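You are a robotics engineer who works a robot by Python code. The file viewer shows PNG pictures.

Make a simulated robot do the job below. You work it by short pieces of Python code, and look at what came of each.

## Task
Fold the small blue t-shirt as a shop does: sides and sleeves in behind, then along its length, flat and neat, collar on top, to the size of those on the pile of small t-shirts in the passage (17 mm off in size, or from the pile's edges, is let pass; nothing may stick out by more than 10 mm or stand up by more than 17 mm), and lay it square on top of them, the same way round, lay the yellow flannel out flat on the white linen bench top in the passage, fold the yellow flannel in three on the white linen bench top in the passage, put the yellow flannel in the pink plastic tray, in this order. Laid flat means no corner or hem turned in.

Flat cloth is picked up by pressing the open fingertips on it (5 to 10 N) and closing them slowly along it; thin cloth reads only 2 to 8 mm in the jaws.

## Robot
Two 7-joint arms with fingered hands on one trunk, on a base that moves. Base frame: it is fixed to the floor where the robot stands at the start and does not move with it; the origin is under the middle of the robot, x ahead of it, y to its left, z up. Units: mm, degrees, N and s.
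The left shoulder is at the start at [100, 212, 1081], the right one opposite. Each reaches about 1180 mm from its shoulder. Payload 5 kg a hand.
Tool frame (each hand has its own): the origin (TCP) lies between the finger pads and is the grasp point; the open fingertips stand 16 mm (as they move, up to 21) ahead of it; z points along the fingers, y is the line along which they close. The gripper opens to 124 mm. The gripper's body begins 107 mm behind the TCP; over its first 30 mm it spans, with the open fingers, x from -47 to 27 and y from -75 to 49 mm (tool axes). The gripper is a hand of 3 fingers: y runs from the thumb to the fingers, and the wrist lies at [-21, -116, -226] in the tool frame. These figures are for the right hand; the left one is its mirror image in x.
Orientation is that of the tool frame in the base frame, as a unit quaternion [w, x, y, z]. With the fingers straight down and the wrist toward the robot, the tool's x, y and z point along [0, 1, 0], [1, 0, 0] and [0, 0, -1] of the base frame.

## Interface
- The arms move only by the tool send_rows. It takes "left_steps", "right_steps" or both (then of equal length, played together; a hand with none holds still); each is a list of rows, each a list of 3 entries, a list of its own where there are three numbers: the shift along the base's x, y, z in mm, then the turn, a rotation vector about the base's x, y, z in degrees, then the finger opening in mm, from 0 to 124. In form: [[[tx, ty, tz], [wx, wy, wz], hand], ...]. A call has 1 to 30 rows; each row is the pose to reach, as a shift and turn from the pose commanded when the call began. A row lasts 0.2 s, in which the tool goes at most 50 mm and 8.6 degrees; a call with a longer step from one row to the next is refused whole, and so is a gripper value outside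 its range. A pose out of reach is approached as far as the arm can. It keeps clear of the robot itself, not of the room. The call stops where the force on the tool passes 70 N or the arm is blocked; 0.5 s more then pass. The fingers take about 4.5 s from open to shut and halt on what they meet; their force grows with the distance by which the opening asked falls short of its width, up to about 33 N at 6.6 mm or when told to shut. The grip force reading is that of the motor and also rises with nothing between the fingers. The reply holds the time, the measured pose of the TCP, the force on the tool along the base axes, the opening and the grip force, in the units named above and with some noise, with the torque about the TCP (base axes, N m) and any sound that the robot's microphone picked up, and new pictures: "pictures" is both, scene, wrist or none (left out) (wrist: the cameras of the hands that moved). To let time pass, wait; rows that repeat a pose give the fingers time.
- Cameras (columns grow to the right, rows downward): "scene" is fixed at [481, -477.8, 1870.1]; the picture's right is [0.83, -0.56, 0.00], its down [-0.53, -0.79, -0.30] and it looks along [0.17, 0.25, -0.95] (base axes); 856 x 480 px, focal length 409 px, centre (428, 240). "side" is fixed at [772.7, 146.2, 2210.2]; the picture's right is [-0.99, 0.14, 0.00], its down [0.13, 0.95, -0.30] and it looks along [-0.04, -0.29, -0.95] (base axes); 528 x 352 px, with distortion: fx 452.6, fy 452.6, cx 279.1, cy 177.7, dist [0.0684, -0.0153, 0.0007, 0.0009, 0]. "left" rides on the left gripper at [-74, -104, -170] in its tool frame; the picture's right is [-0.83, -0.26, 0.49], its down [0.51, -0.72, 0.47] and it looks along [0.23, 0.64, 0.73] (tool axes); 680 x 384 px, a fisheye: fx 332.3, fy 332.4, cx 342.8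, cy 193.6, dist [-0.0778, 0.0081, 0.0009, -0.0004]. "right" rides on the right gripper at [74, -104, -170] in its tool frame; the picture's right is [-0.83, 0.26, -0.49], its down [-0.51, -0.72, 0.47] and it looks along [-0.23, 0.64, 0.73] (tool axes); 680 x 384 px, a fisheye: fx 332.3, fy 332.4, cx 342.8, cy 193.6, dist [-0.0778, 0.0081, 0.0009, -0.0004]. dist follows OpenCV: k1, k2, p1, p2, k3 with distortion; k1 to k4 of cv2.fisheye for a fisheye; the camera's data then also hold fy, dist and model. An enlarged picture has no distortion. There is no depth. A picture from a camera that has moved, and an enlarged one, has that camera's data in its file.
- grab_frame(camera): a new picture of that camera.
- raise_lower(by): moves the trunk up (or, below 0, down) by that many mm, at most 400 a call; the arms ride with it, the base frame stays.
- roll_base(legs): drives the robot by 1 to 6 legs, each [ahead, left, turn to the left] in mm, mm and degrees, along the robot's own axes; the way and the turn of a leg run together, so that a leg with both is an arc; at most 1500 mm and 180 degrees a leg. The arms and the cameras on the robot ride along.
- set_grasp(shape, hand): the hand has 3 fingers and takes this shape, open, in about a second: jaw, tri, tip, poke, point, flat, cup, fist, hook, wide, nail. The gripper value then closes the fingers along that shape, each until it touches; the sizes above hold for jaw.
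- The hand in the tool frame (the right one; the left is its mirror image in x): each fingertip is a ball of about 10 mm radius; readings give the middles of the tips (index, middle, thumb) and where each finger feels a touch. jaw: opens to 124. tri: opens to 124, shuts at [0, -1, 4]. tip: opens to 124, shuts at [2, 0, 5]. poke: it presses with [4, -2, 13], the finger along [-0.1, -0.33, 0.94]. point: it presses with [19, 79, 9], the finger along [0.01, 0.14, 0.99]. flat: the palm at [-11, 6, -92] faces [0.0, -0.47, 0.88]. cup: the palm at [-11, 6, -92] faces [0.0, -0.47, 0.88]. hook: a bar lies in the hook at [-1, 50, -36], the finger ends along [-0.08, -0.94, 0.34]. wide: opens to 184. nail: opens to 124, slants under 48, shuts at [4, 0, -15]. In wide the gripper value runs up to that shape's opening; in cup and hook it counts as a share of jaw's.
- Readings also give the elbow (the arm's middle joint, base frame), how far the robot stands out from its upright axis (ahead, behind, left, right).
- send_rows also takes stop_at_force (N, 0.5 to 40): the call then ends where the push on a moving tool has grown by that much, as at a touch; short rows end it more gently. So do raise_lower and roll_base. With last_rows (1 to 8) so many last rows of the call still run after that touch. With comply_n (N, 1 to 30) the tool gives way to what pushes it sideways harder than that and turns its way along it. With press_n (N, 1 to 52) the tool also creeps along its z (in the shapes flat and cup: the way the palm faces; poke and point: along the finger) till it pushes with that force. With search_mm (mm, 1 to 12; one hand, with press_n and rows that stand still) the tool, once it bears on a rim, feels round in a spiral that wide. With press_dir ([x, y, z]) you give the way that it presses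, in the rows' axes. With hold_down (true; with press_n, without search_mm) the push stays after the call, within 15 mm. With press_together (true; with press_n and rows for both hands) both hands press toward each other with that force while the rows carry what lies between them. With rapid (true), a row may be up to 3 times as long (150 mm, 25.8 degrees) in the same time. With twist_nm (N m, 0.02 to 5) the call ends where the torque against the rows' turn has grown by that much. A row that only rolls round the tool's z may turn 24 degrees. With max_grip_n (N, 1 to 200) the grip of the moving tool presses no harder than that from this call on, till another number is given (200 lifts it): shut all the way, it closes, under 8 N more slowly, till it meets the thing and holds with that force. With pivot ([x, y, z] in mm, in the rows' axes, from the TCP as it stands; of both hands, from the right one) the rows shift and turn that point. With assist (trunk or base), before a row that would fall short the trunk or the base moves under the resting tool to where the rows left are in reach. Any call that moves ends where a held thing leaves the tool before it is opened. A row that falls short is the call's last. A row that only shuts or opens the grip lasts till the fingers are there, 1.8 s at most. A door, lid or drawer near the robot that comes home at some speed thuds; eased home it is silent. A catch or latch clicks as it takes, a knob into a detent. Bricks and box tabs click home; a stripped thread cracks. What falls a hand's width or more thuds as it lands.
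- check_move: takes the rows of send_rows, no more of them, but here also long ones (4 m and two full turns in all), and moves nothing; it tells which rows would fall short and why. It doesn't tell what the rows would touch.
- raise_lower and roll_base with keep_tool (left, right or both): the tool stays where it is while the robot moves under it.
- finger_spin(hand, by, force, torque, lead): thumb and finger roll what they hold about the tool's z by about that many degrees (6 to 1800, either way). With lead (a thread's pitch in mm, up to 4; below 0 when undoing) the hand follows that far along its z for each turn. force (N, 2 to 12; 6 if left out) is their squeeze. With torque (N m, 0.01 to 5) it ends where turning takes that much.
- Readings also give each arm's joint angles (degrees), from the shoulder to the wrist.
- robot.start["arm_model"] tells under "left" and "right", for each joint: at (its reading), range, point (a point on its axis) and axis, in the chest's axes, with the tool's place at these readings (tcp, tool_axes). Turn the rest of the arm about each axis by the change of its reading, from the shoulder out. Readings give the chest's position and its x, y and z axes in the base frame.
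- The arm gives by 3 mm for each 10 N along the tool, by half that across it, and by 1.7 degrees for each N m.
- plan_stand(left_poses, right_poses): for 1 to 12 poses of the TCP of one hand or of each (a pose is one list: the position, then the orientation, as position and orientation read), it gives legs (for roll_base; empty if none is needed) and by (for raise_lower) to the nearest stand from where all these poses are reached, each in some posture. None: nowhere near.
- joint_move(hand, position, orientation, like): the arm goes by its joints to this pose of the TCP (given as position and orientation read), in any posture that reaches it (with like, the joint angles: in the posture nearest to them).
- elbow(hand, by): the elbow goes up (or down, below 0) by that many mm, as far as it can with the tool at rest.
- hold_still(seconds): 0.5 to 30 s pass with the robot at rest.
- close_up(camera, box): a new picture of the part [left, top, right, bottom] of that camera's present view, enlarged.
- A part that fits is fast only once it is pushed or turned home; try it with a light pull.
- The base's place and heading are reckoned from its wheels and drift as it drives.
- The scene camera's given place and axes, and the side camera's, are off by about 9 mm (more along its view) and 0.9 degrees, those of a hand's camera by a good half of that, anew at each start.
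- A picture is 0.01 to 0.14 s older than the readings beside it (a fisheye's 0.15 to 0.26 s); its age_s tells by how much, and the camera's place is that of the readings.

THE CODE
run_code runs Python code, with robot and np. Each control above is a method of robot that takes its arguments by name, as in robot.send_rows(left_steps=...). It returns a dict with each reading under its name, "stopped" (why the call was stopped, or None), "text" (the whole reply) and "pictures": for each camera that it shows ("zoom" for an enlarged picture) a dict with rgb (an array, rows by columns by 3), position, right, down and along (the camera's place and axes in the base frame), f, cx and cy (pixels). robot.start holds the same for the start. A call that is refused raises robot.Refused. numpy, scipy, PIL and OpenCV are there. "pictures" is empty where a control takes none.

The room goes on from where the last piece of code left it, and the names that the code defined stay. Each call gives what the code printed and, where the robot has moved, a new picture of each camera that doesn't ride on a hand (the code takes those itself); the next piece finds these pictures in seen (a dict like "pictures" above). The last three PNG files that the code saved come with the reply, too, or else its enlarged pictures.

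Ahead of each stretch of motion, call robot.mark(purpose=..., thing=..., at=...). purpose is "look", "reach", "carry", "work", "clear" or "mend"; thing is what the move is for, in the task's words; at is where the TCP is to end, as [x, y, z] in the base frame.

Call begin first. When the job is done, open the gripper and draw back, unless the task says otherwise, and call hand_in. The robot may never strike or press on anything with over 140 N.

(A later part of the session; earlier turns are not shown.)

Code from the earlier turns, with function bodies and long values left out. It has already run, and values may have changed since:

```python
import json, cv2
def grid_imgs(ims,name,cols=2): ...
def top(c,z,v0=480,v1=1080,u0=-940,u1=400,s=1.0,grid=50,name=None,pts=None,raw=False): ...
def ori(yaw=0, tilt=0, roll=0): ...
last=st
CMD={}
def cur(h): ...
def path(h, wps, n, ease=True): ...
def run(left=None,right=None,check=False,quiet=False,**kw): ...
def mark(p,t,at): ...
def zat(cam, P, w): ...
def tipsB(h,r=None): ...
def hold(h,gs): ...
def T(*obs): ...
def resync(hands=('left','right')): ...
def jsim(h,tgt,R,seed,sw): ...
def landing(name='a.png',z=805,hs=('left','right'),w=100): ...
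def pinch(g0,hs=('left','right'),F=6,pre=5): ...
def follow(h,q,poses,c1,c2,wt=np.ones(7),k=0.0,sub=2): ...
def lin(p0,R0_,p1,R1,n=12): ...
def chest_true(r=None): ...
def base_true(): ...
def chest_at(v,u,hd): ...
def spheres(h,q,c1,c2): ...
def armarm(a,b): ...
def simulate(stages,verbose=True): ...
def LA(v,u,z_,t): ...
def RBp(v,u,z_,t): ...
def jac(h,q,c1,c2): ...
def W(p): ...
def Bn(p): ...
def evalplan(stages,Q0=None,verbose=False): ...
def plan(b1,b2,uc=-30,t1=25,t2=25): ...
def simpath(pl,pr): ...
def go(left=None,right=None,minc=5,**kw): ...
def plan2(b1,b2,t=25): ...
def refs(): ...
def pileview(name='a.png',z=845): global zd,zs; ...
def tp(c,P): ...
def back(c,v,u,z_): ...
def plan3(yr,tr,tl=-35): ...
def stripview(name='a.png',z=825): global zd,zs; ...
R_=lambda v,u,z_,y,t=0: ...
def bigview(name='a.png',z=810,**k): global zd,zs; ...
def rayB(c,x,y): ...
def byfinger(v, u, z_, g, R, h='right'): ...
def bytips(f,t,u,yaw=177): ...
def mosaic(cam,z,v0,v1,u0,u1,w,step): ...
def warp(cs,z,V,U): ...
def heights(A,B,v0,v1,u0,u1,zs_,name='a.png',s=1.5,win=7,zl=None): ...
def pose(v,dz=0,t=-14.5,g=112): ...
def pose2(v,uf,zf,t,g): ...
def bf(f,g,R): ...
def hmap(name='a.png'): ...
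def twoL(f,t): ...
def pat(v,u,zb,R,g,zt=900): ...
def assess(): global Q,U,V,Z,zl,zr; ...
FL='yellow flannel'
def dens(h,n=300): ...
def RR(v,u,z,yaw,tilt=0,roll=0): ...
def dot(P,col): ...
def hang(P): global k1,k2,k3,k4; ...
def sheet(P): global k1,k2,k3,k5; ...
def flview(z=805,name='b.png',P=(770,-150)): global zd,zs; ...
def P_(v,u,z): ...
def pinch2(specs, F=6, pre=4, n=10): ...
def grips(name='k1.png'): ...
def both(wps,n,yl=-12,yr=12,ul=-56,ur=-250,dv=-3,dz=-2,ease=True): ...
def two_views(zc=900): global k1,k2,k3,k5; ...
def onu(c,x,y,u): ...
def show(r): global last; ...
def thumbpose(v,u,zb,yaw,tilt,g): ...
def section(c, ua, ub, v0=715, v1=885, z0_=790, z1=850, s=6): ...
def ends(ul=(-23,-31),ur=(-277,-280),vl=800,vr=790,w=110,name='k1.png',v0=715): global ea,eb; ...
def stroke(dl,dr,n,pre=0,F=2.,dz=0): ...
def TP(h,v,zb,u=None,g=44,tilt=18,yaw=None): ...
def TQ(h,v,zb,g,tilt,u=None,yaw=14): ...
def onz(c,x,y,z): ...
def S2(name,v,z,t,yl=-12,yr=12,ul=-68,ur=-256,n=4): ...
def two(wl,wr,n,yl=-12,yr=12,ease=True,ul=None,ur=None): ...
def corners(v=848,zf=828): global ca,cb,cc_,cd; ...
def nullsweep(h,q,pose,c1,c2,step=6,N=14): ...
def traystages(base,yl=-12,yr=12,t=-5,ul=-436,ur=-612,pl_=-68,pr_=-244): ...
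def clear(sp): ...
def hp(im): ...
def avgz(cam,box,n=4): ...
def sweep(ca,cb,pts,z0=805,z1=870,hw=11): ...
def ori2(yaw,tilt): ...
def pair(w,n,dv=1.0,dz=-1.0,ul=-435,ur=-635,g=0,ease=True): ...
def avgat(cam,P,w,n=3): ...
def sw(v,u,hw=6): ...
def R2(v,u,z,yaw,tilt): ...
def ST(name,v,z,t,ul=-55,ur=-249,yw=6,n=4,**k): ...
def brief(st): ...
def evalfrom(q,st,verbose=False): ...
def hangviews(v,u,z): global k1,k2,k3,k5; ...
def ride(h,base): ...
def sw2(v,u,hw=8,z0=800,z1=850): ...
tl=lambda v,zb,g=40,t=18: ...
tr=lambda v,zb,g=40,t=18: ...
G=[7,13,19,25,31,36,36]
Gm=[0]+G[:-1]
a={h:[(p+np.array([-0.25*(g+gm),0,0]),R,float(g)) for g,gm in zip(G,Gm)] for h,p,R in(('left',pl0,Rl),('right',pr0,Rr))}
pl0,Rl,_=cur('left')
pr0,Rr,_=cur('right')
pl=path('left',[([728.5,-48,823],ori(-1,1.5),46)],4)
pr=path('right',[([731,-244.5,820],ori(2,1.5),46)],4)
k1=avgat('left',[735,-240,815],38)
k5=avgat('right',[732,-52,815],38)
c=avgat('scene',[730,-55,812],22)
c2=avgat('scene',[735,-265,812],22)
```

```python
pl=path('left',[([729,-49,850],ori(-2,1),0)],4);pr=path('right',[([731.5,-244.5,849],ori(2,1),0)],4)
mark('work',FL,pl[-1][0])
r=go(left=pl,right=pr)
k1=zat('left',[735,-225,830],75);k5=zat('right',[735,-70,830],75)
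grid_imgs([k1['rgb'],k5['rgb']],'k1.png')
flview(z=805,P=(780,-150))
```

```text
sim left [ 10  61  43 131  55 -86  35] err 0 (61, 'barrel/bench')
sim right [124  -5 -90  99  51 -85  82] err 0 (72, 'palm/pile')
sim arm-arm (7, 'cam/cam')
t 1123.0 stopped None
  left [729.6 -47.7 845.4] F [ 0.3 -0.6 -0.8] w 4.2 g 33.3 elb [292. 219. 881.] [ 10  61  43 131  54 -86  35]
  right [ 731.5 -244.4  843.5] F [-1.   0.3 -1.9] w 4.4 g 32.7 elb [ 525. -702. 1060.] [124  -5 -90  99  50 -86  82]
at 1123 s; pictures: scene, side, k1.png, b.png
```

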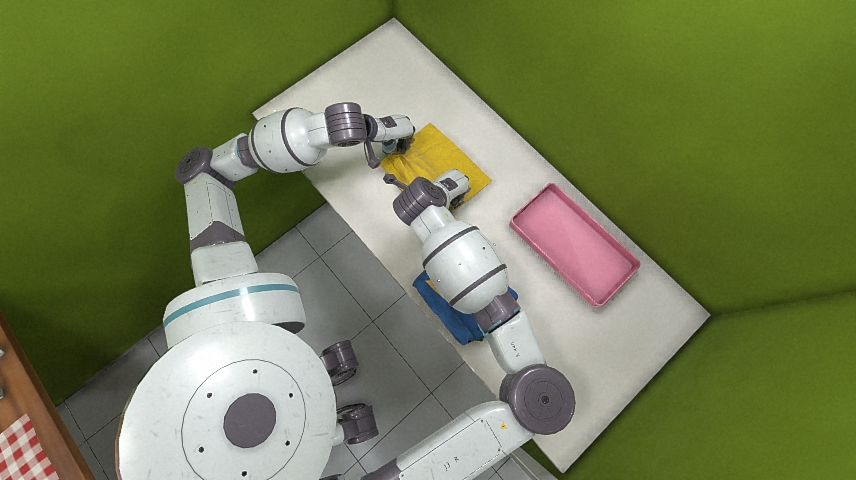

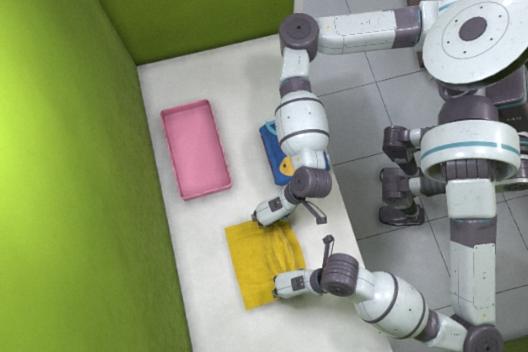

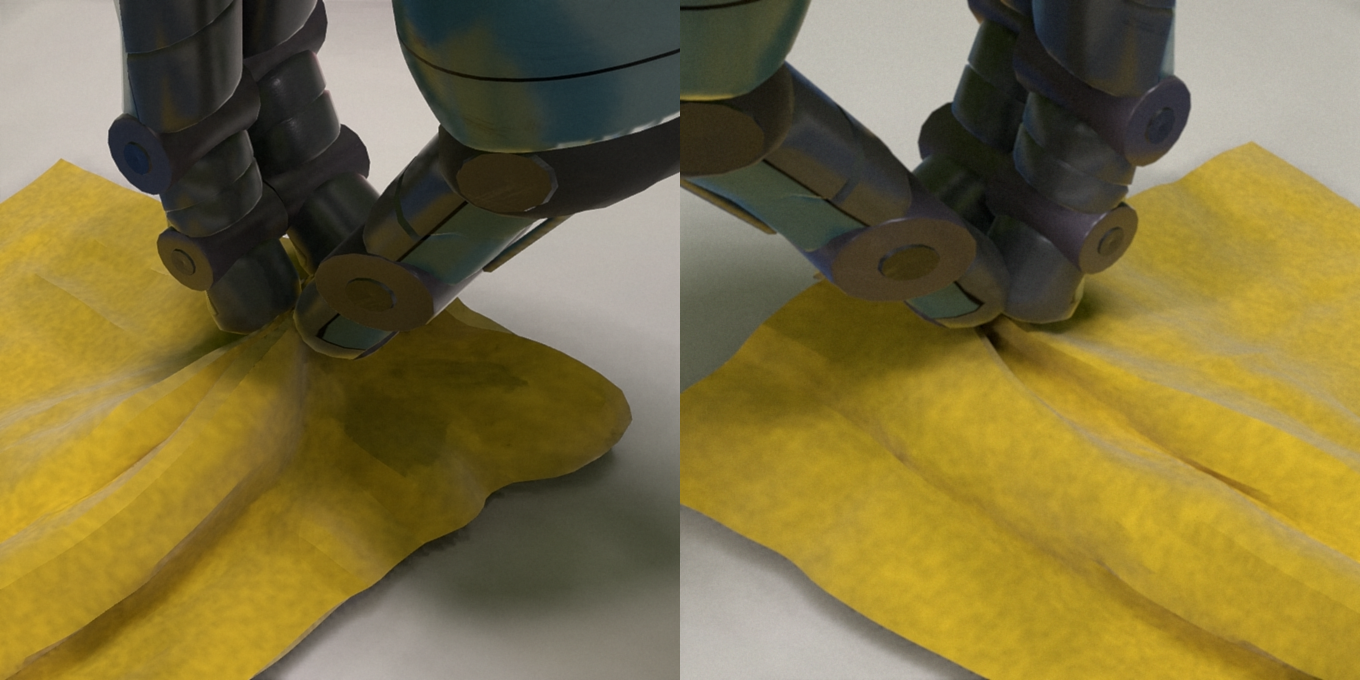

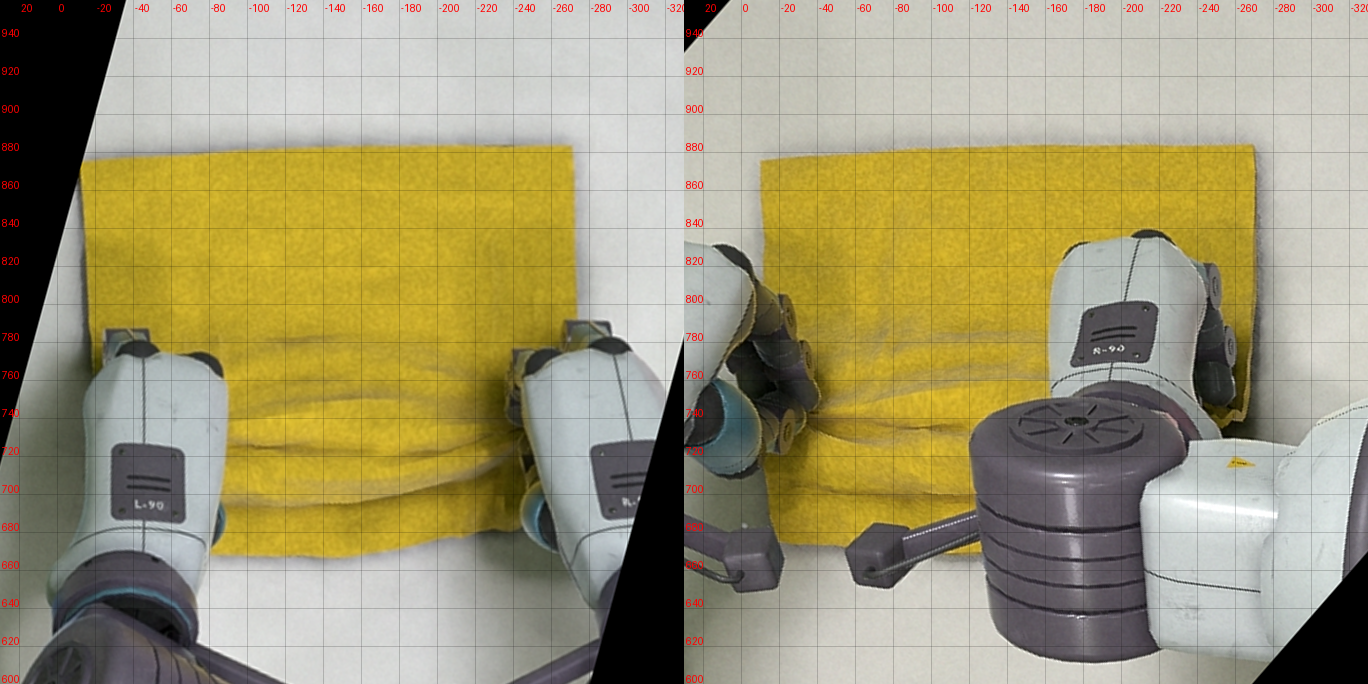

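```python
UL,UR=-47.5,-245
pl,pr=two([(726,920,0,0,1.3),(728,992,0,0,2.7)],[(727,920,0,0,1.3),(729,992,0,0,2.7)],8,yl=-4,yr=4)
mark('work',FL,pl[-1][0])
r=go(left=pl,right=pr)
two_views(890)
```

```text
sim left [ 17  72  52 128  70 -96  36] err 0 (63, 'elbow/Lwall')
sim right [132  -5 -79  97  61 -91  75] err 0 (97, 'knuck/pile')
sim arm-arm (10, 'cam/cam')
t 1125.3 stopped None
  left [728.1 -47.5 991.8] F [ 0.1  0.6 -0.5] w 3.8 g 33.0 elb [354. 232. 961.] [ 17  72  52 128  70 -97  36]
  right [ 729.4 -245.4  991.6] F [-0.8 -0.1 -2. ] w 4.0 g 33.0 elb [ 507. -702. 1211.] [142  -4 -87  97  70 -82  79]
at 1126 s; pictures: scene, side, k1.png, k2.png, k3.png
```

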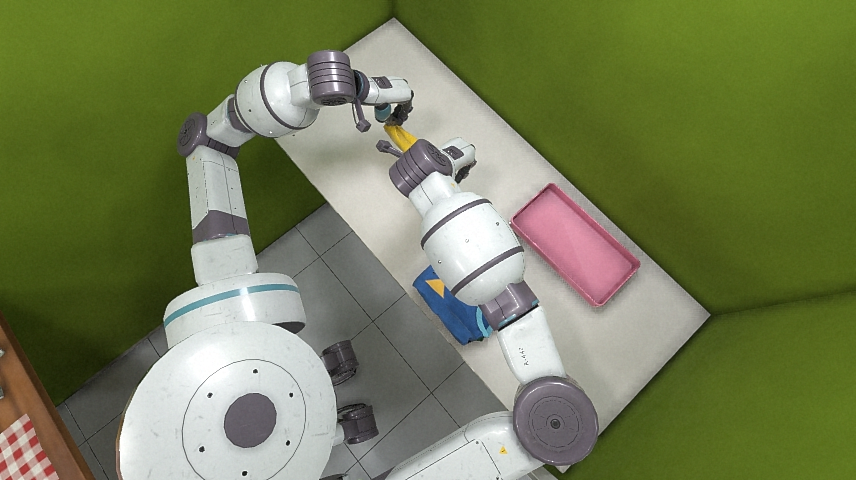

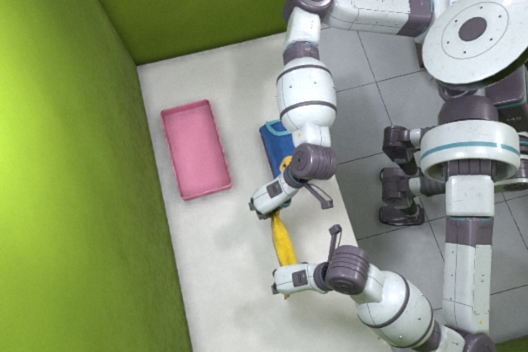

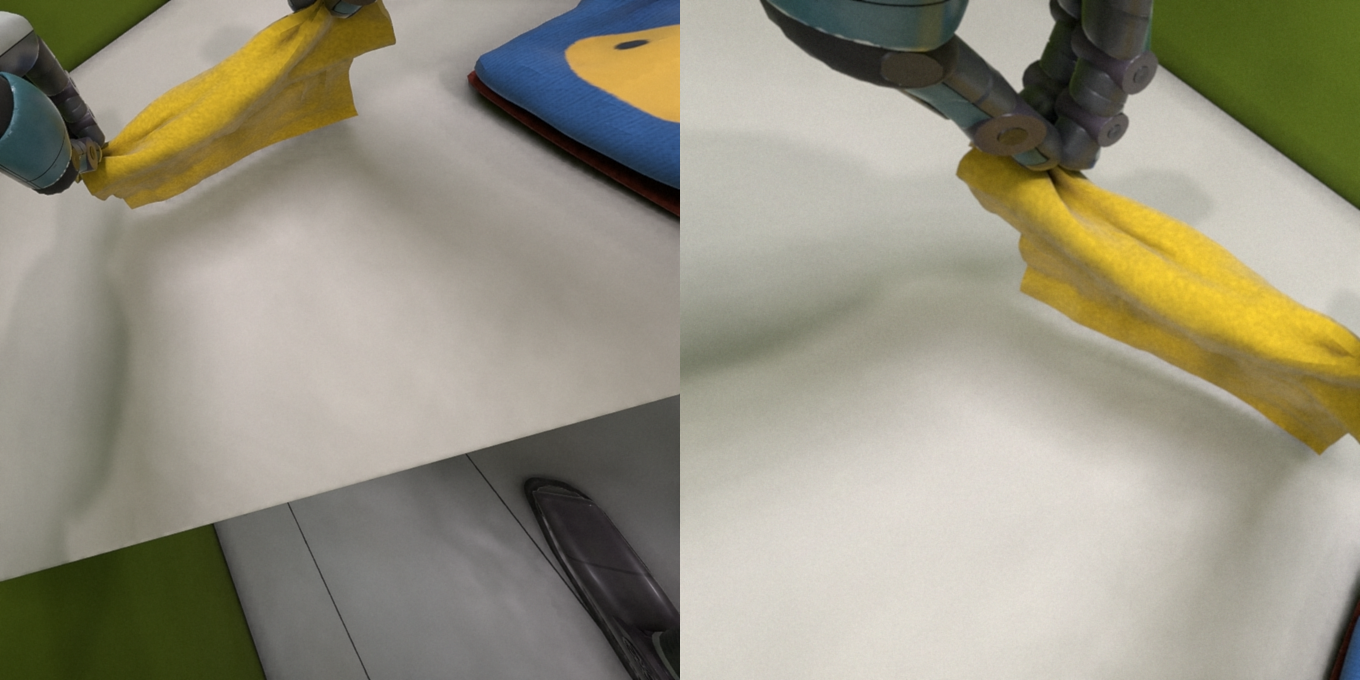

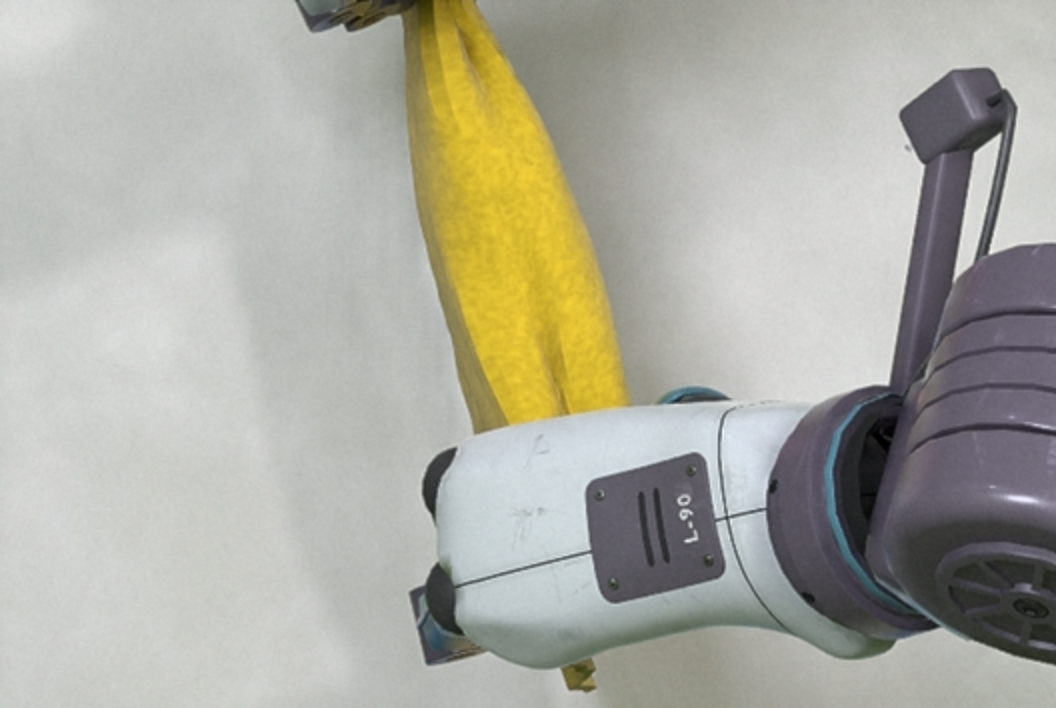

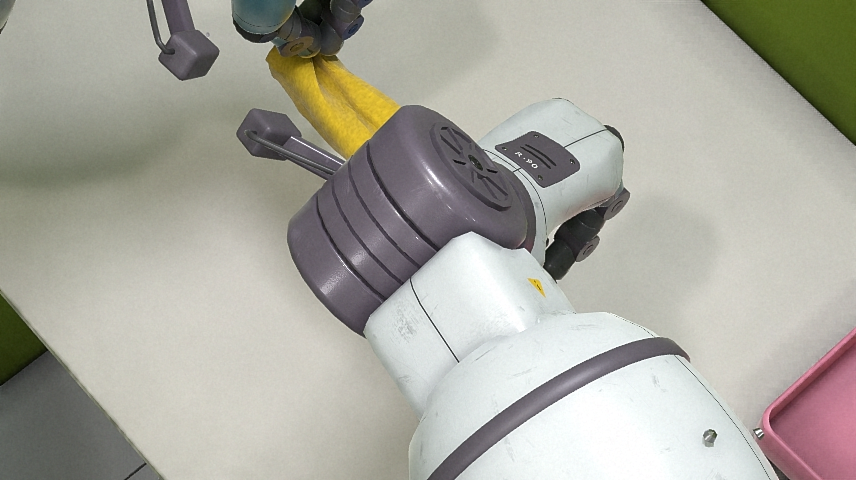

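```python
print('long R',T((k1,357,115),(k5,640,455)),'long L',T((k1,132,208),(k5,340,291)))
ca=zat('left',[720,-25,915],60); cb=zat('right',[720,-25,915],45); cc_=zat('left',[720,-268,915],45); cd=zat('right',[720,-268,915],60)
grid_imgs([ca['rgb'],cb['rgb'],cc_['rgb'],cd['rgb']],'k1.png')
```

```text
long R (array([ 705.7, -260.2,  846.2]), [7.0, 7.0]) long L (array([707.3, -28.1, 879.5]), [7.1, 7.1])
at 1129 s; pictures: k1.png
```

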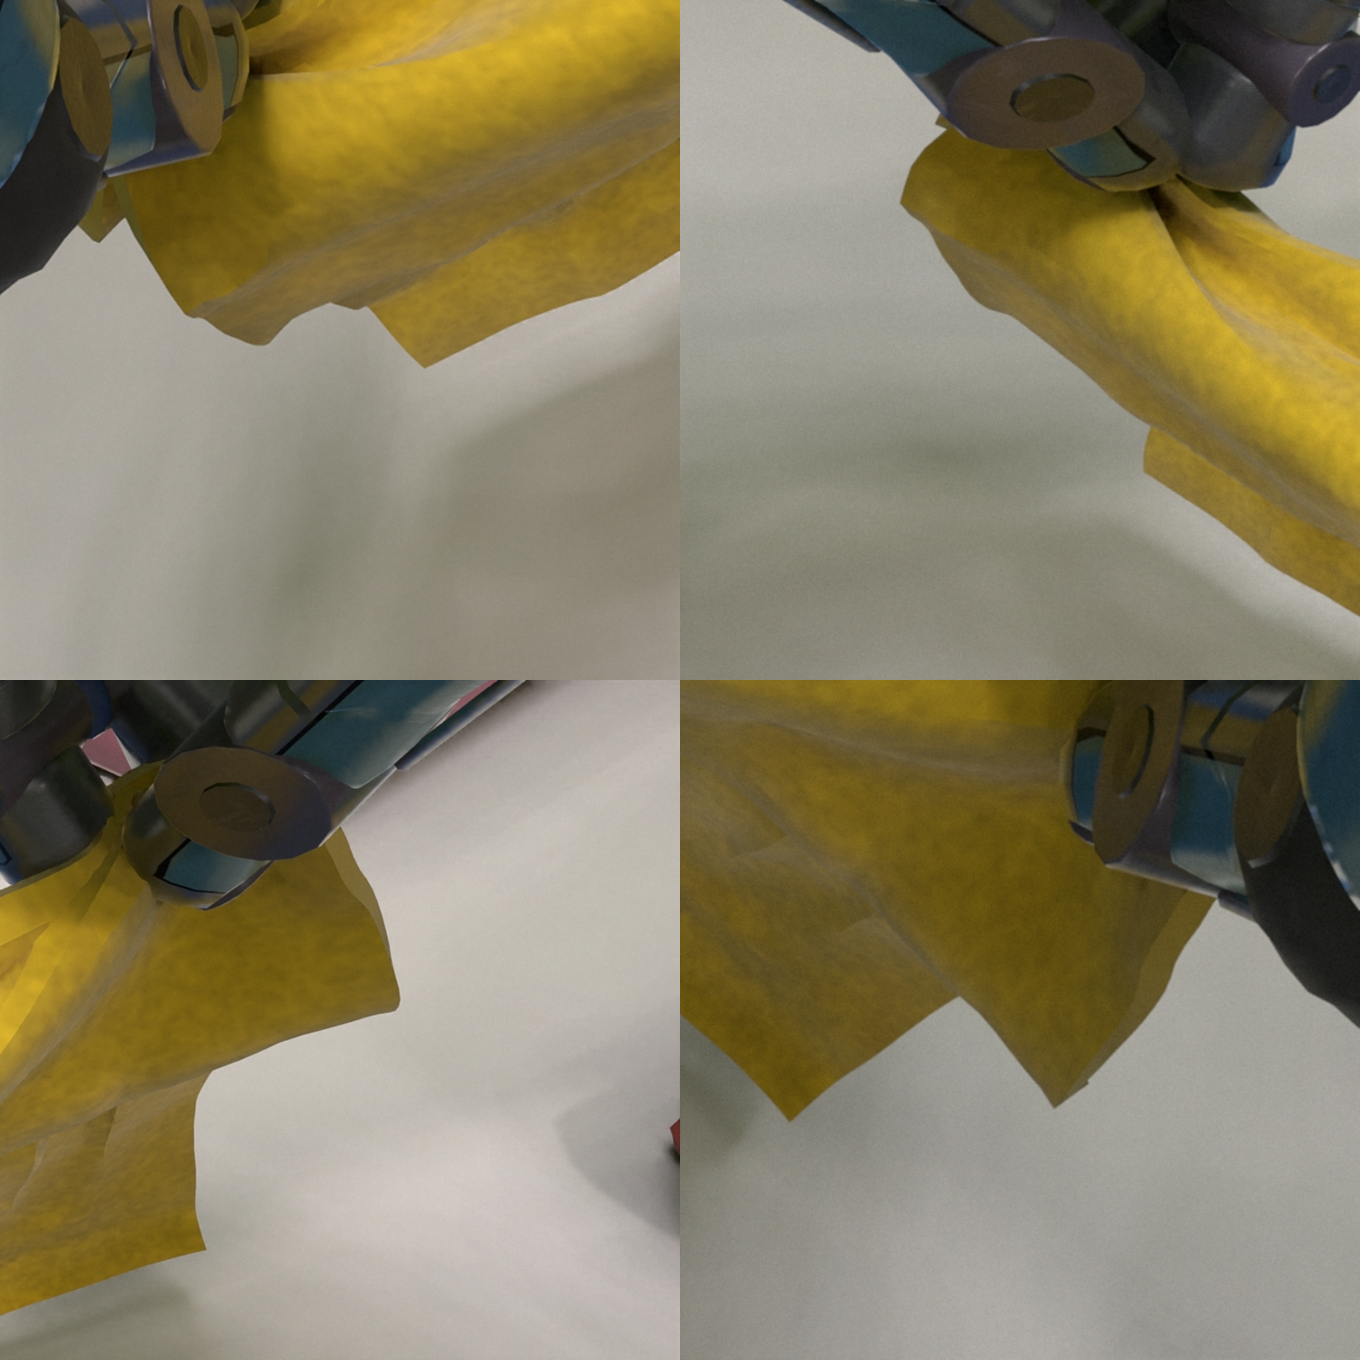

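```python
print('long L',T((ca,424,367),(cb,464,472)),'long R',T((cc_,206,569),(cd,110,441)))
print('flap belly L',T((ca,190,315),(cb,222,203)),'R',T((cc_,398,325),(cd,375,427)))
print(tipsB('left').round(),tipsB('right').round())
post=[dict(name='lay',left=RR(850,UL,895,-5,6),right=RR(850,UR,895,5,6),n=10),dict(name='far',left=RR(886,UL,866,-6,32),right=RR(888,UR,868,6,32),n=8),dict(name='back',left=RR(815,UL,850,-6,28),right=RR(817,UR,852,6,28),n=6),dict(name='down',left=RR(808,UL,828,-5,-4),right=RR(810,UR,828,5,-4),n=6)]
brief(post)
c1,c2=chest_true()
for x in nullsweep('left',last['left_joint angles'],cur('left'),c1,c2,step=6,N=10)[::2]: print('   ',x[0],x[1].round().astype(int),x[2],x[3])
```

```text
long L (array([728.9, -15.5, 849.5]), [1.1, 1.1]) long R (array([ 711.9, -262.9,  832. ]), [1.4, 1.4])
flap belly L (array([699.7, -33.3, 984.3]), [1.0, 1.0]) R (array([ 699. , -264.6,  946.8]), [1.9, 1.9])
[[738. -52. 987.]
 [736. -33. 989.]
 [728. -44. 994.]] [[ 741. -235.  986.]
 [ 741. -260.  988.]
 [ 724. -243.  990.]]
lay         l [ 15  76  35 117  59 -71  36] err 0 (62, 'elbow/Lwall') elb [367 233 984] | r [134  -8 -95  84  57 -69  74] err 0 (141, 'elbow/Rwall') elb [ 526 -
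far         l [ 15  60  32 121  32 -49  37] err 0 (25, 'barrel/bench') elb [305 207 862] | r [ 130   -6 -104   91   20  -66   96] err 0 (71, 'barrel/pile') elb [
back        l [  6  55  40 129  35 -54  34] err 0 (23, 'barrel/bench') elb [251 207 845] | r [ 130   -4 -103  100   23  -72   98] err 0 (70, 'barrel/pile') elb [
down        l [  8  76  35 118  63 -73  36] err 0 (42, 'barrel/bench') elb [356 238 986] | r [131  -8 -97  83  64 -71  72] err 0 (77, 'palm/pile') elb [ 529 -675
((23, 'back left barrel/bench'), 0)
    -10 [-28  77  88 128  75 -84  40] (36, 'elbow/Lwall') [ 312.  259. 1048.]
    -8 [-19  77  81 128  75 -86  39] (39, 'elbow/Lwall') [ 319.  256. 1033.]
    -6 [-10  76  73 128  74 -88  39] (43, 'elbow/Lwall') [ 326.  252. 1017.]
    -4 [ -1  75  66 128  73 -91  38] (48, 'elbow/Lwall') [ 334.  247. 1000.]
    -2 [  8  74  59 128  71 -93  37] (54, 'elbow/Lwall') [343. 241. 982.]
    1 [ 22  71  49 128  69 -98  35] (69, 'elbow/Lwall') [361. 226. 949.]
    3 [  30   68   43  128   67 -103   34] (84, 'elbow/Lwall') [376. 211. 922.]
    5 [  39   64   38  128   64 -108   31] (63, 'elbow/bench') [396. 190. 893.]
at 1129 s; pictures: none, as the robot has not moved
```

```python
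wr=[(748,984,0,0,1),(790,960,0,0,2.3),(828,926,2,0,3.6),(846,892,6,0,4.7)]
wl=[(v,z-6,t,g,tt) for v,z,t,g,tt in wr]
pl,pr=two(wl,wr,12,yl=-5,yr=5)
mark('work',FL,pl[-1][0])
r=go(left=pl,right=pr)
k1=zat('left',[815,-200,835],130);k5=zat('right',[815,-95,835],130)
grid_imgs([k1['rgb'],k5['rgb']],'k1.png')
flview(z=805,P=(810,-150))
```

```text
sim left [ 13  76  35 118  59 -71  36] err 0 (61, 'elbow/Lwall')
sim right [134  -7 -95  84  57 -69  75] err 0 (137, 'elbow/Rwall')
sim arm-arm (18, 'cam/cam')
t 1132.0 stopped None
  left [846.  -47.1 886.5] F [-0.1 -0.1 -0.3] w 3.2 g 32.9 elb [362. 233. 979.] [ 14  76  35 117  59 -71  36]
  right [ 845.8 -244.6  892.3] F [-1.1 -0.1 -1.8] w 4.0 g 33.1 elb [ 527. -680. 1122.] [132  -7 -92  84  55 -72  72]
at 1132 s; pictures: scene, side, k1.png, b.png
```

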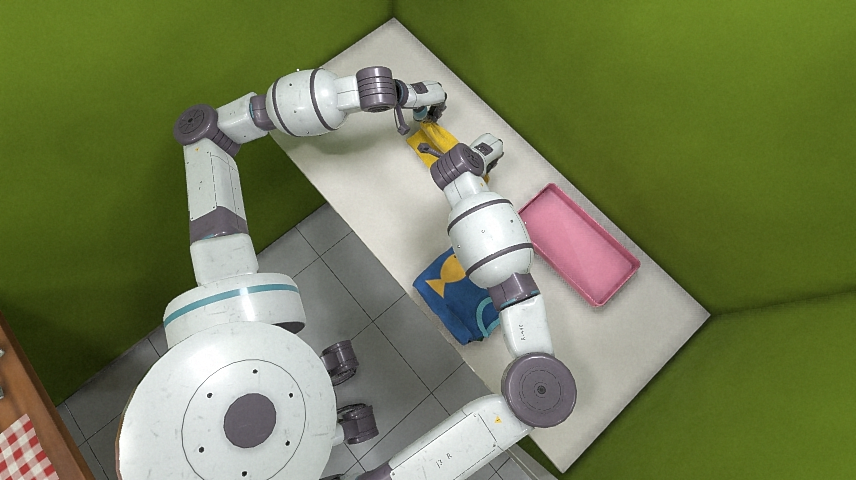

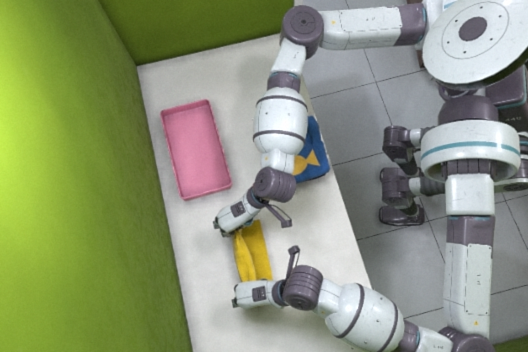

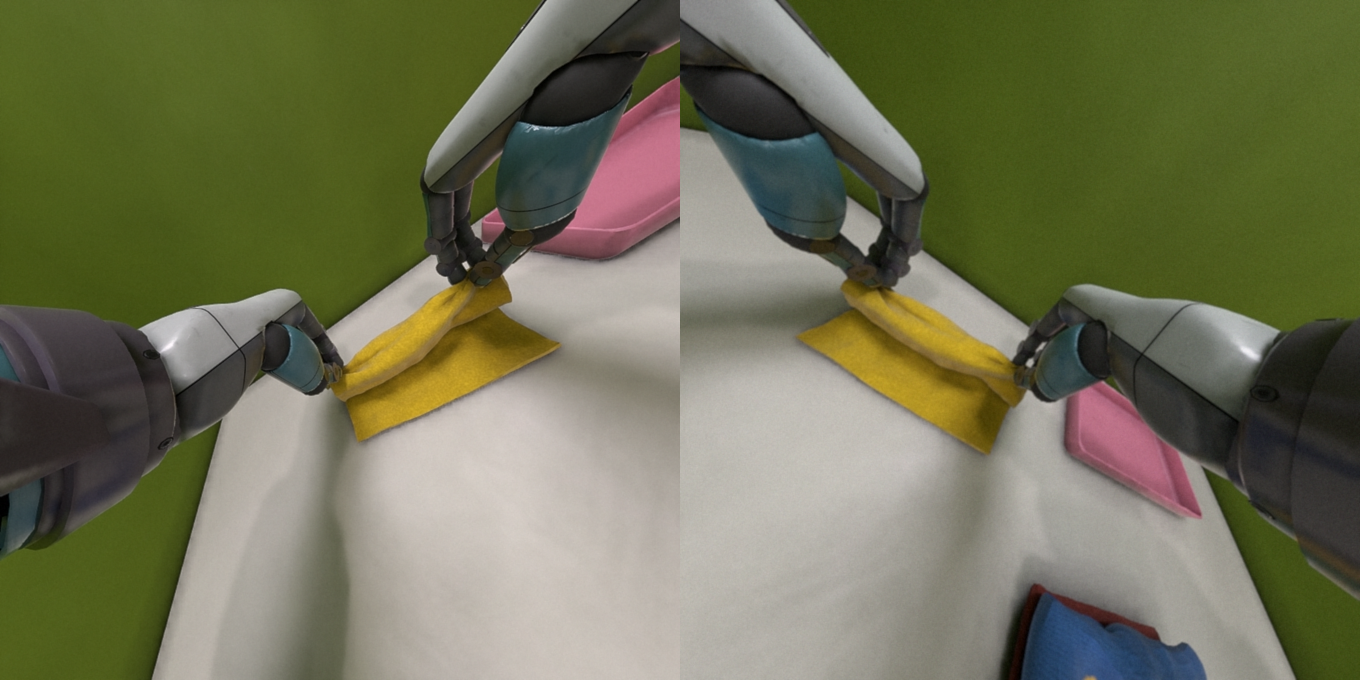

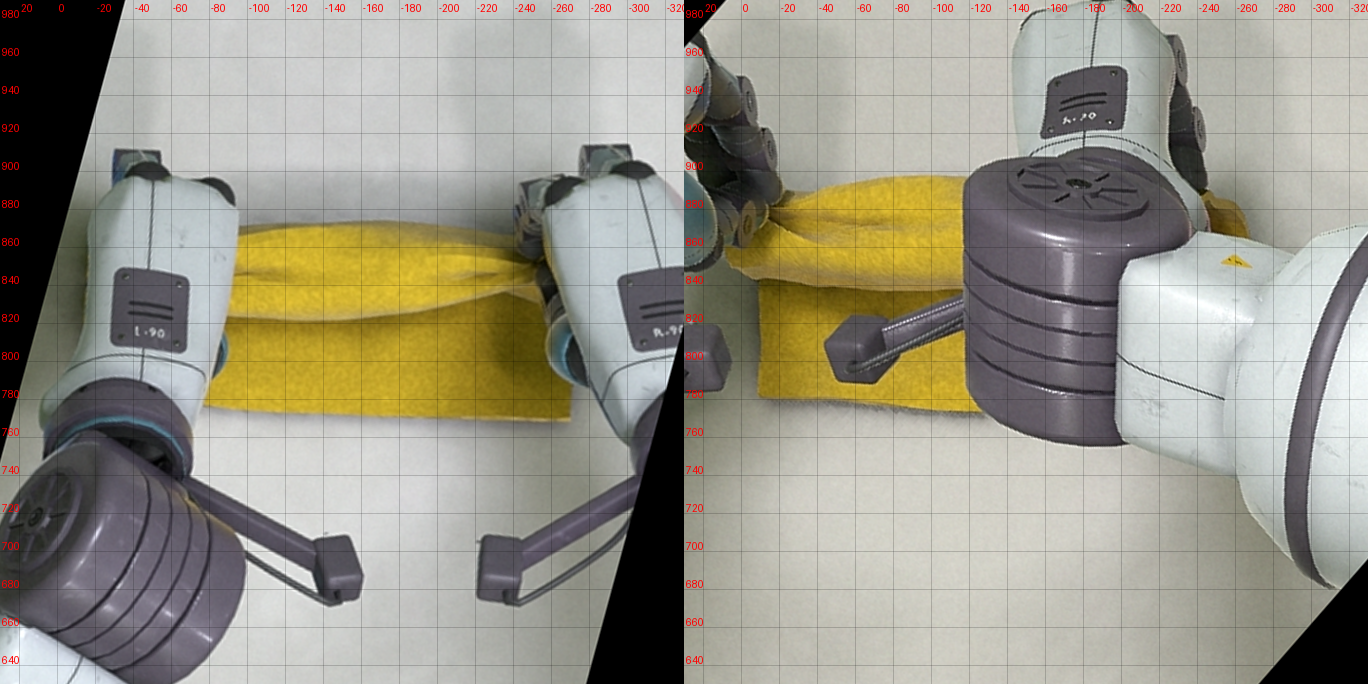

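```python
wl=[(868,880,20,0,1),(886,868,32,0,2),(888,858,32,0,2.5),(866,856,32,0,3.3),(846,856,32,0,4.1)]
wr=[(864,885,20,0,1),(880,874,32,0,2),(882,864,32,0,2.5),(858,861,32,0,3.3),(837,860,32,0,4.1)]
pl,pr=two(wl,wr,13,yl=-6,yr=6)
mark('work',FL,pl[-1][0])
r=go(left=pl,right=pr,minc=12)
def corners(v=848,zf=828):
    global ca,cb,cc_,cd
    ca=zat('left',[v,-28,zf],60); cb=zat('right',[v,-40,zf],50); cc_=zat('left',[v,-252,zf],50); cd=zat('right',[v,-262,zf],60)
    grid_imgs([ca['rgb'],cb['rgb'],cc_['rgb'],cd['rgb']],'k1.png')
corners(v=840,zf=820)
flview(z=805,P=(810,-150))
c2=avgat('scene',[835,-268,825],28);d=avgat('side',[845,-15,825],22)
grid_imgs([c2['rgb'],cv2.resize(d['rgb'],(720,480),interpolation=cv2.INTER_CUBIC)],'k3.png')
```

```text
sim left [  9  55  36 126  32 -50  35] err 0 (16, 'barrel/bench')
sim right [ 127   -4 -101   99   17  -72   96] err 0 (57, 'barrel/pile')
sim arm-arm (26, 'cam/cam')
t 1133.7 stopped stopped in row 7 (left hand): the held thing left the tool; the commanded pose is now the measured one
  left [885.  -47.1 870.1] F [ 0.5 -0.7 -0.8] w 0.0 g 8.2 elb [312. 214. 881.] [ 14  62  32 121  35 -51  38]
  right [ 878.5 -244.9  876.4] F [-0.6  0.6 -2.1] w 3.2 g 33.5 elb [ 522. -704. 1035.] [121  -4 -93  91  19 -70  83]
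clock: 1133.7
left_position: [889.6, 63.4, 870.1]
left_orientation: [0.179, 0.675, 0.692, 0.184]
left_contact_force: [0.6, -0.6, -0.8]
left_moment: [0.05, -0.06, 0.09]
left_grip_width: 0.0
left_grip_force: 8.2
left_shape: jaw
left_fingertips: [[-8.5, 9.0, 5.5], [14.6, 7.1, 5.3], [1.9, -7.4, 3.4]]
left_joint angles: [13.6, 62.2, 32.3, 120.9, 34.6, -50.6, 37.5]
left_elbow: [287.9, 251.0, 880.9]
right_position: [908.0, -133.7, 876.4]
right_orientation: [0.161, 0.602, 0.757, 0.197]
right_contact_force: [-0.7, 0.5, -2.1]
right_moment: [0.08, -0.35, -0.13]
right_grip_width: 3.2
right_grip_force: 33.
at 1134 s; pictures: scene, side, k1.png, b.png, k3.png
```

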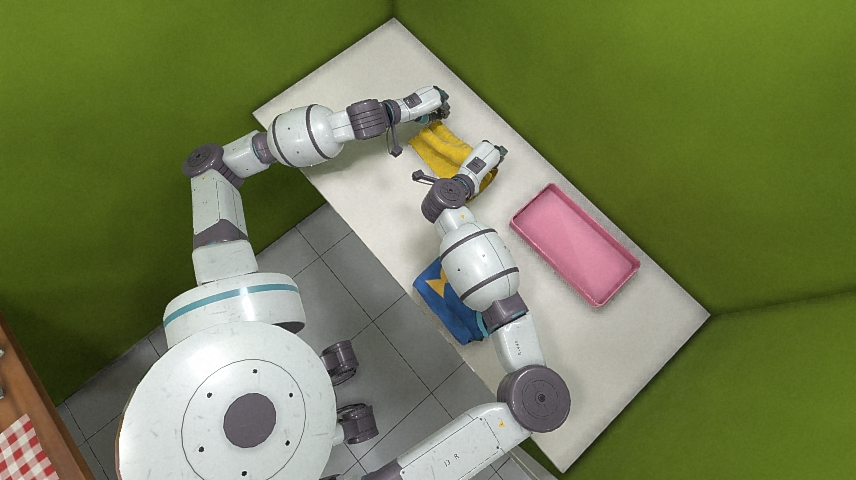

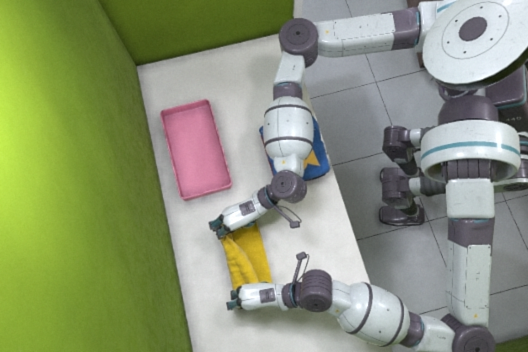

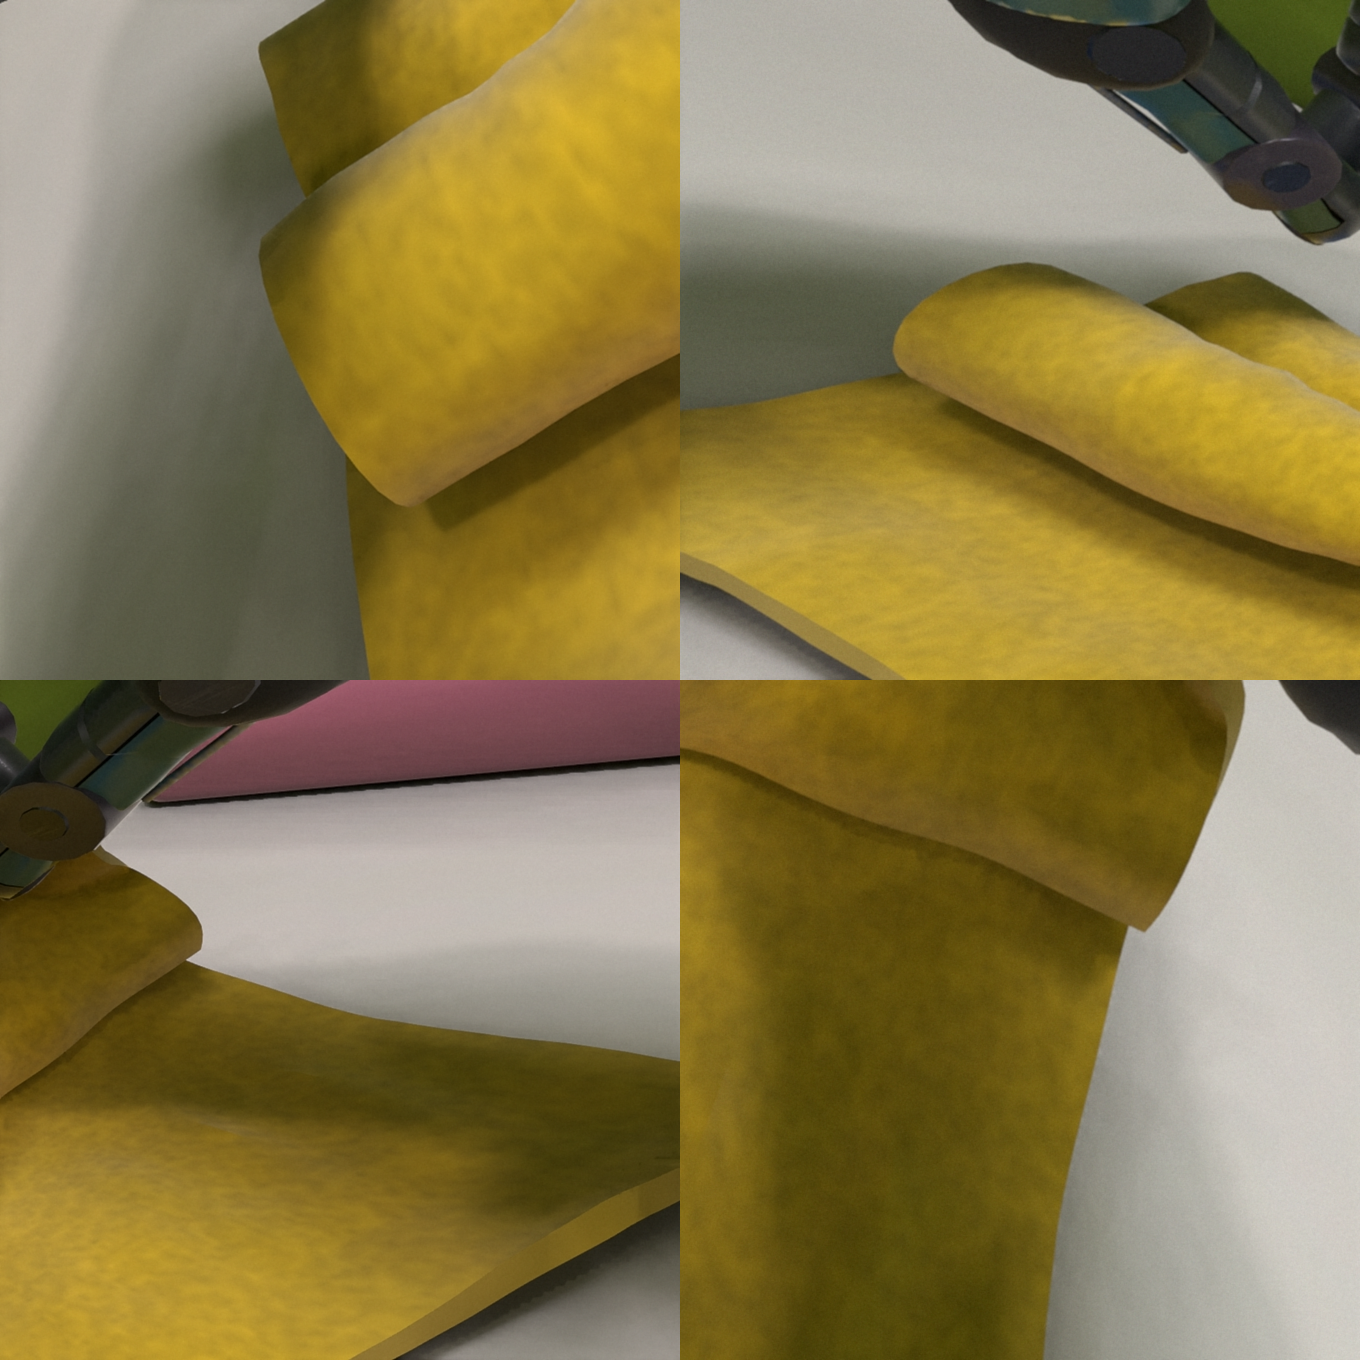

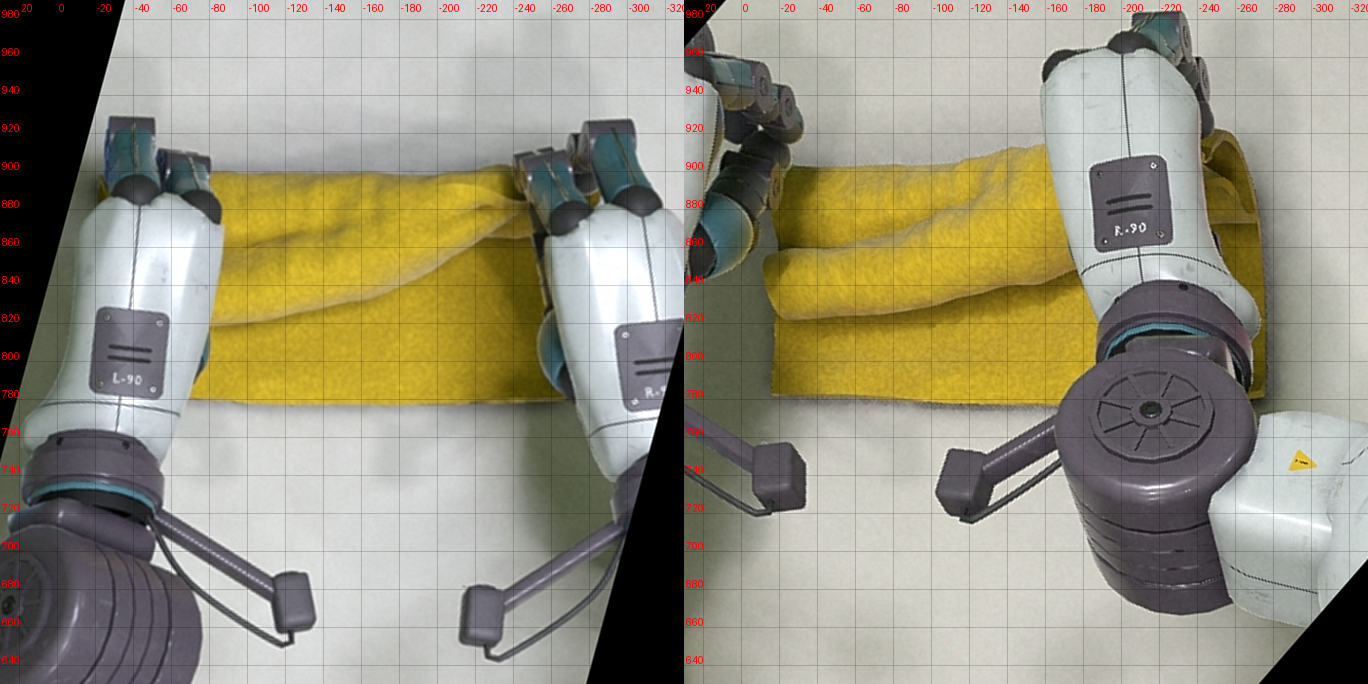

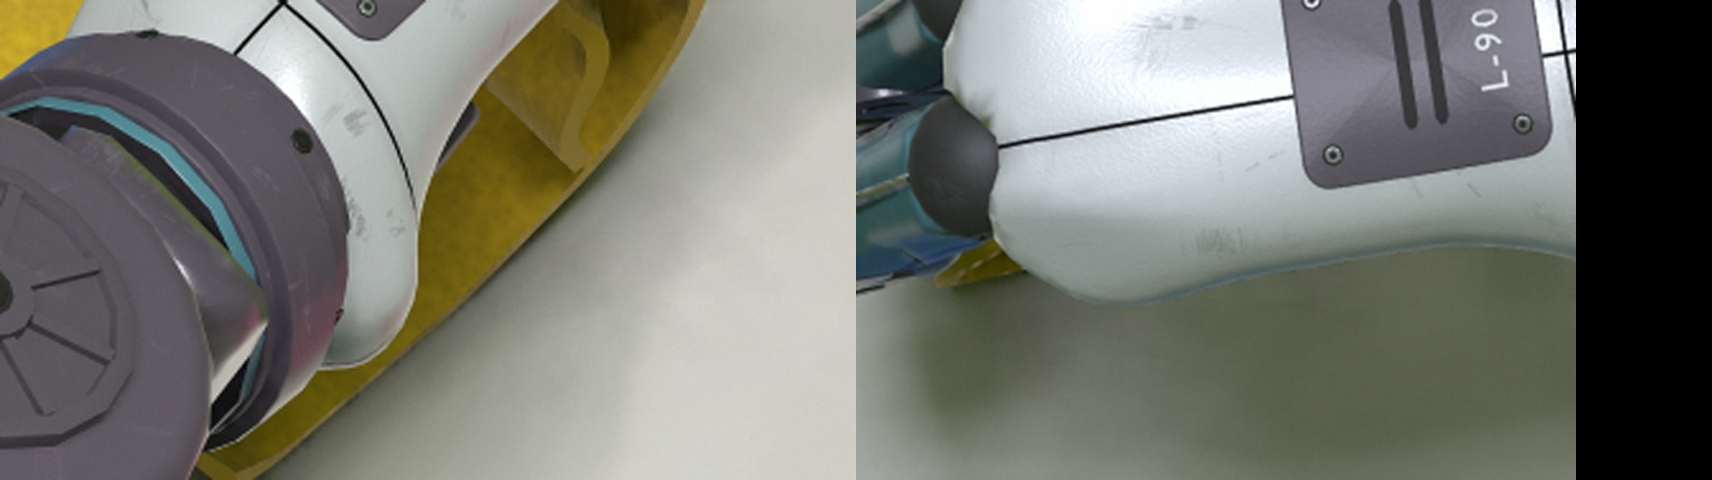

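```python
CMD['left'][2]=0.
tl=lambda v,zb,g,t:TQ('left',v,zb,g,t,u=-48,yaw=5)
pl=path('left',[([862,-47,878],ori(-6,22),26,1),(*tl(792,842,56,11),2.2),(*tl(787,822,64,9),2.9),(*tl(787,806,64,8),3.5)],15,ease=False)
pr=path('right',[([881,-245,868],ori(6,31),0,2),([880,-245,864],ori(6,31),0,3.5)],15)
mark('mend',FL,pl[-1][0])
r=go(left=pl,right=pr,minc=12)
print(tipsB('left').round(),tipsB('right').round())
k1=zat('left',[845,-200,825],100);k5=zat('right',[830,-60,820],80)
grid_imgs([k1['rgb'],k5['rgb']],'k1.png')
flview(z=805,P=(810,-150))
```

```text
sim left [  9  70  34 121  51 -66  37] err 0 (52, 'barrel/bench')
sim right [120  -4 -94  91  16 -70  85] err 0 (42, 'barrel/pile')
sim arm-arm (31, 'cam/cam')
t 1137.7 stopped None
  left [827.7 -51.4 824.8] F [-0.5  0.3 -0.6] w 62.3 g 0.2 elb [329. 232. 938.] [  9  70  34 121  51 -66  37]
  right [ 879.8 -245.3  864.4] F [-1.   0.2 -2. ] w 3.0 g 32.8 elb [ 519. -707. 1015.] [118  -4 -92  92  15 -70  83]
[[868. -63. 826.]
 [871. -40. 826.]
 [787. -47. 815.]] [[ 892. -233.  867.]
 [ 892. -261.  866.]
 [ 876. -243.  861.]]
at 1138 s; pictures: scene, side, k1.png, b.png
```

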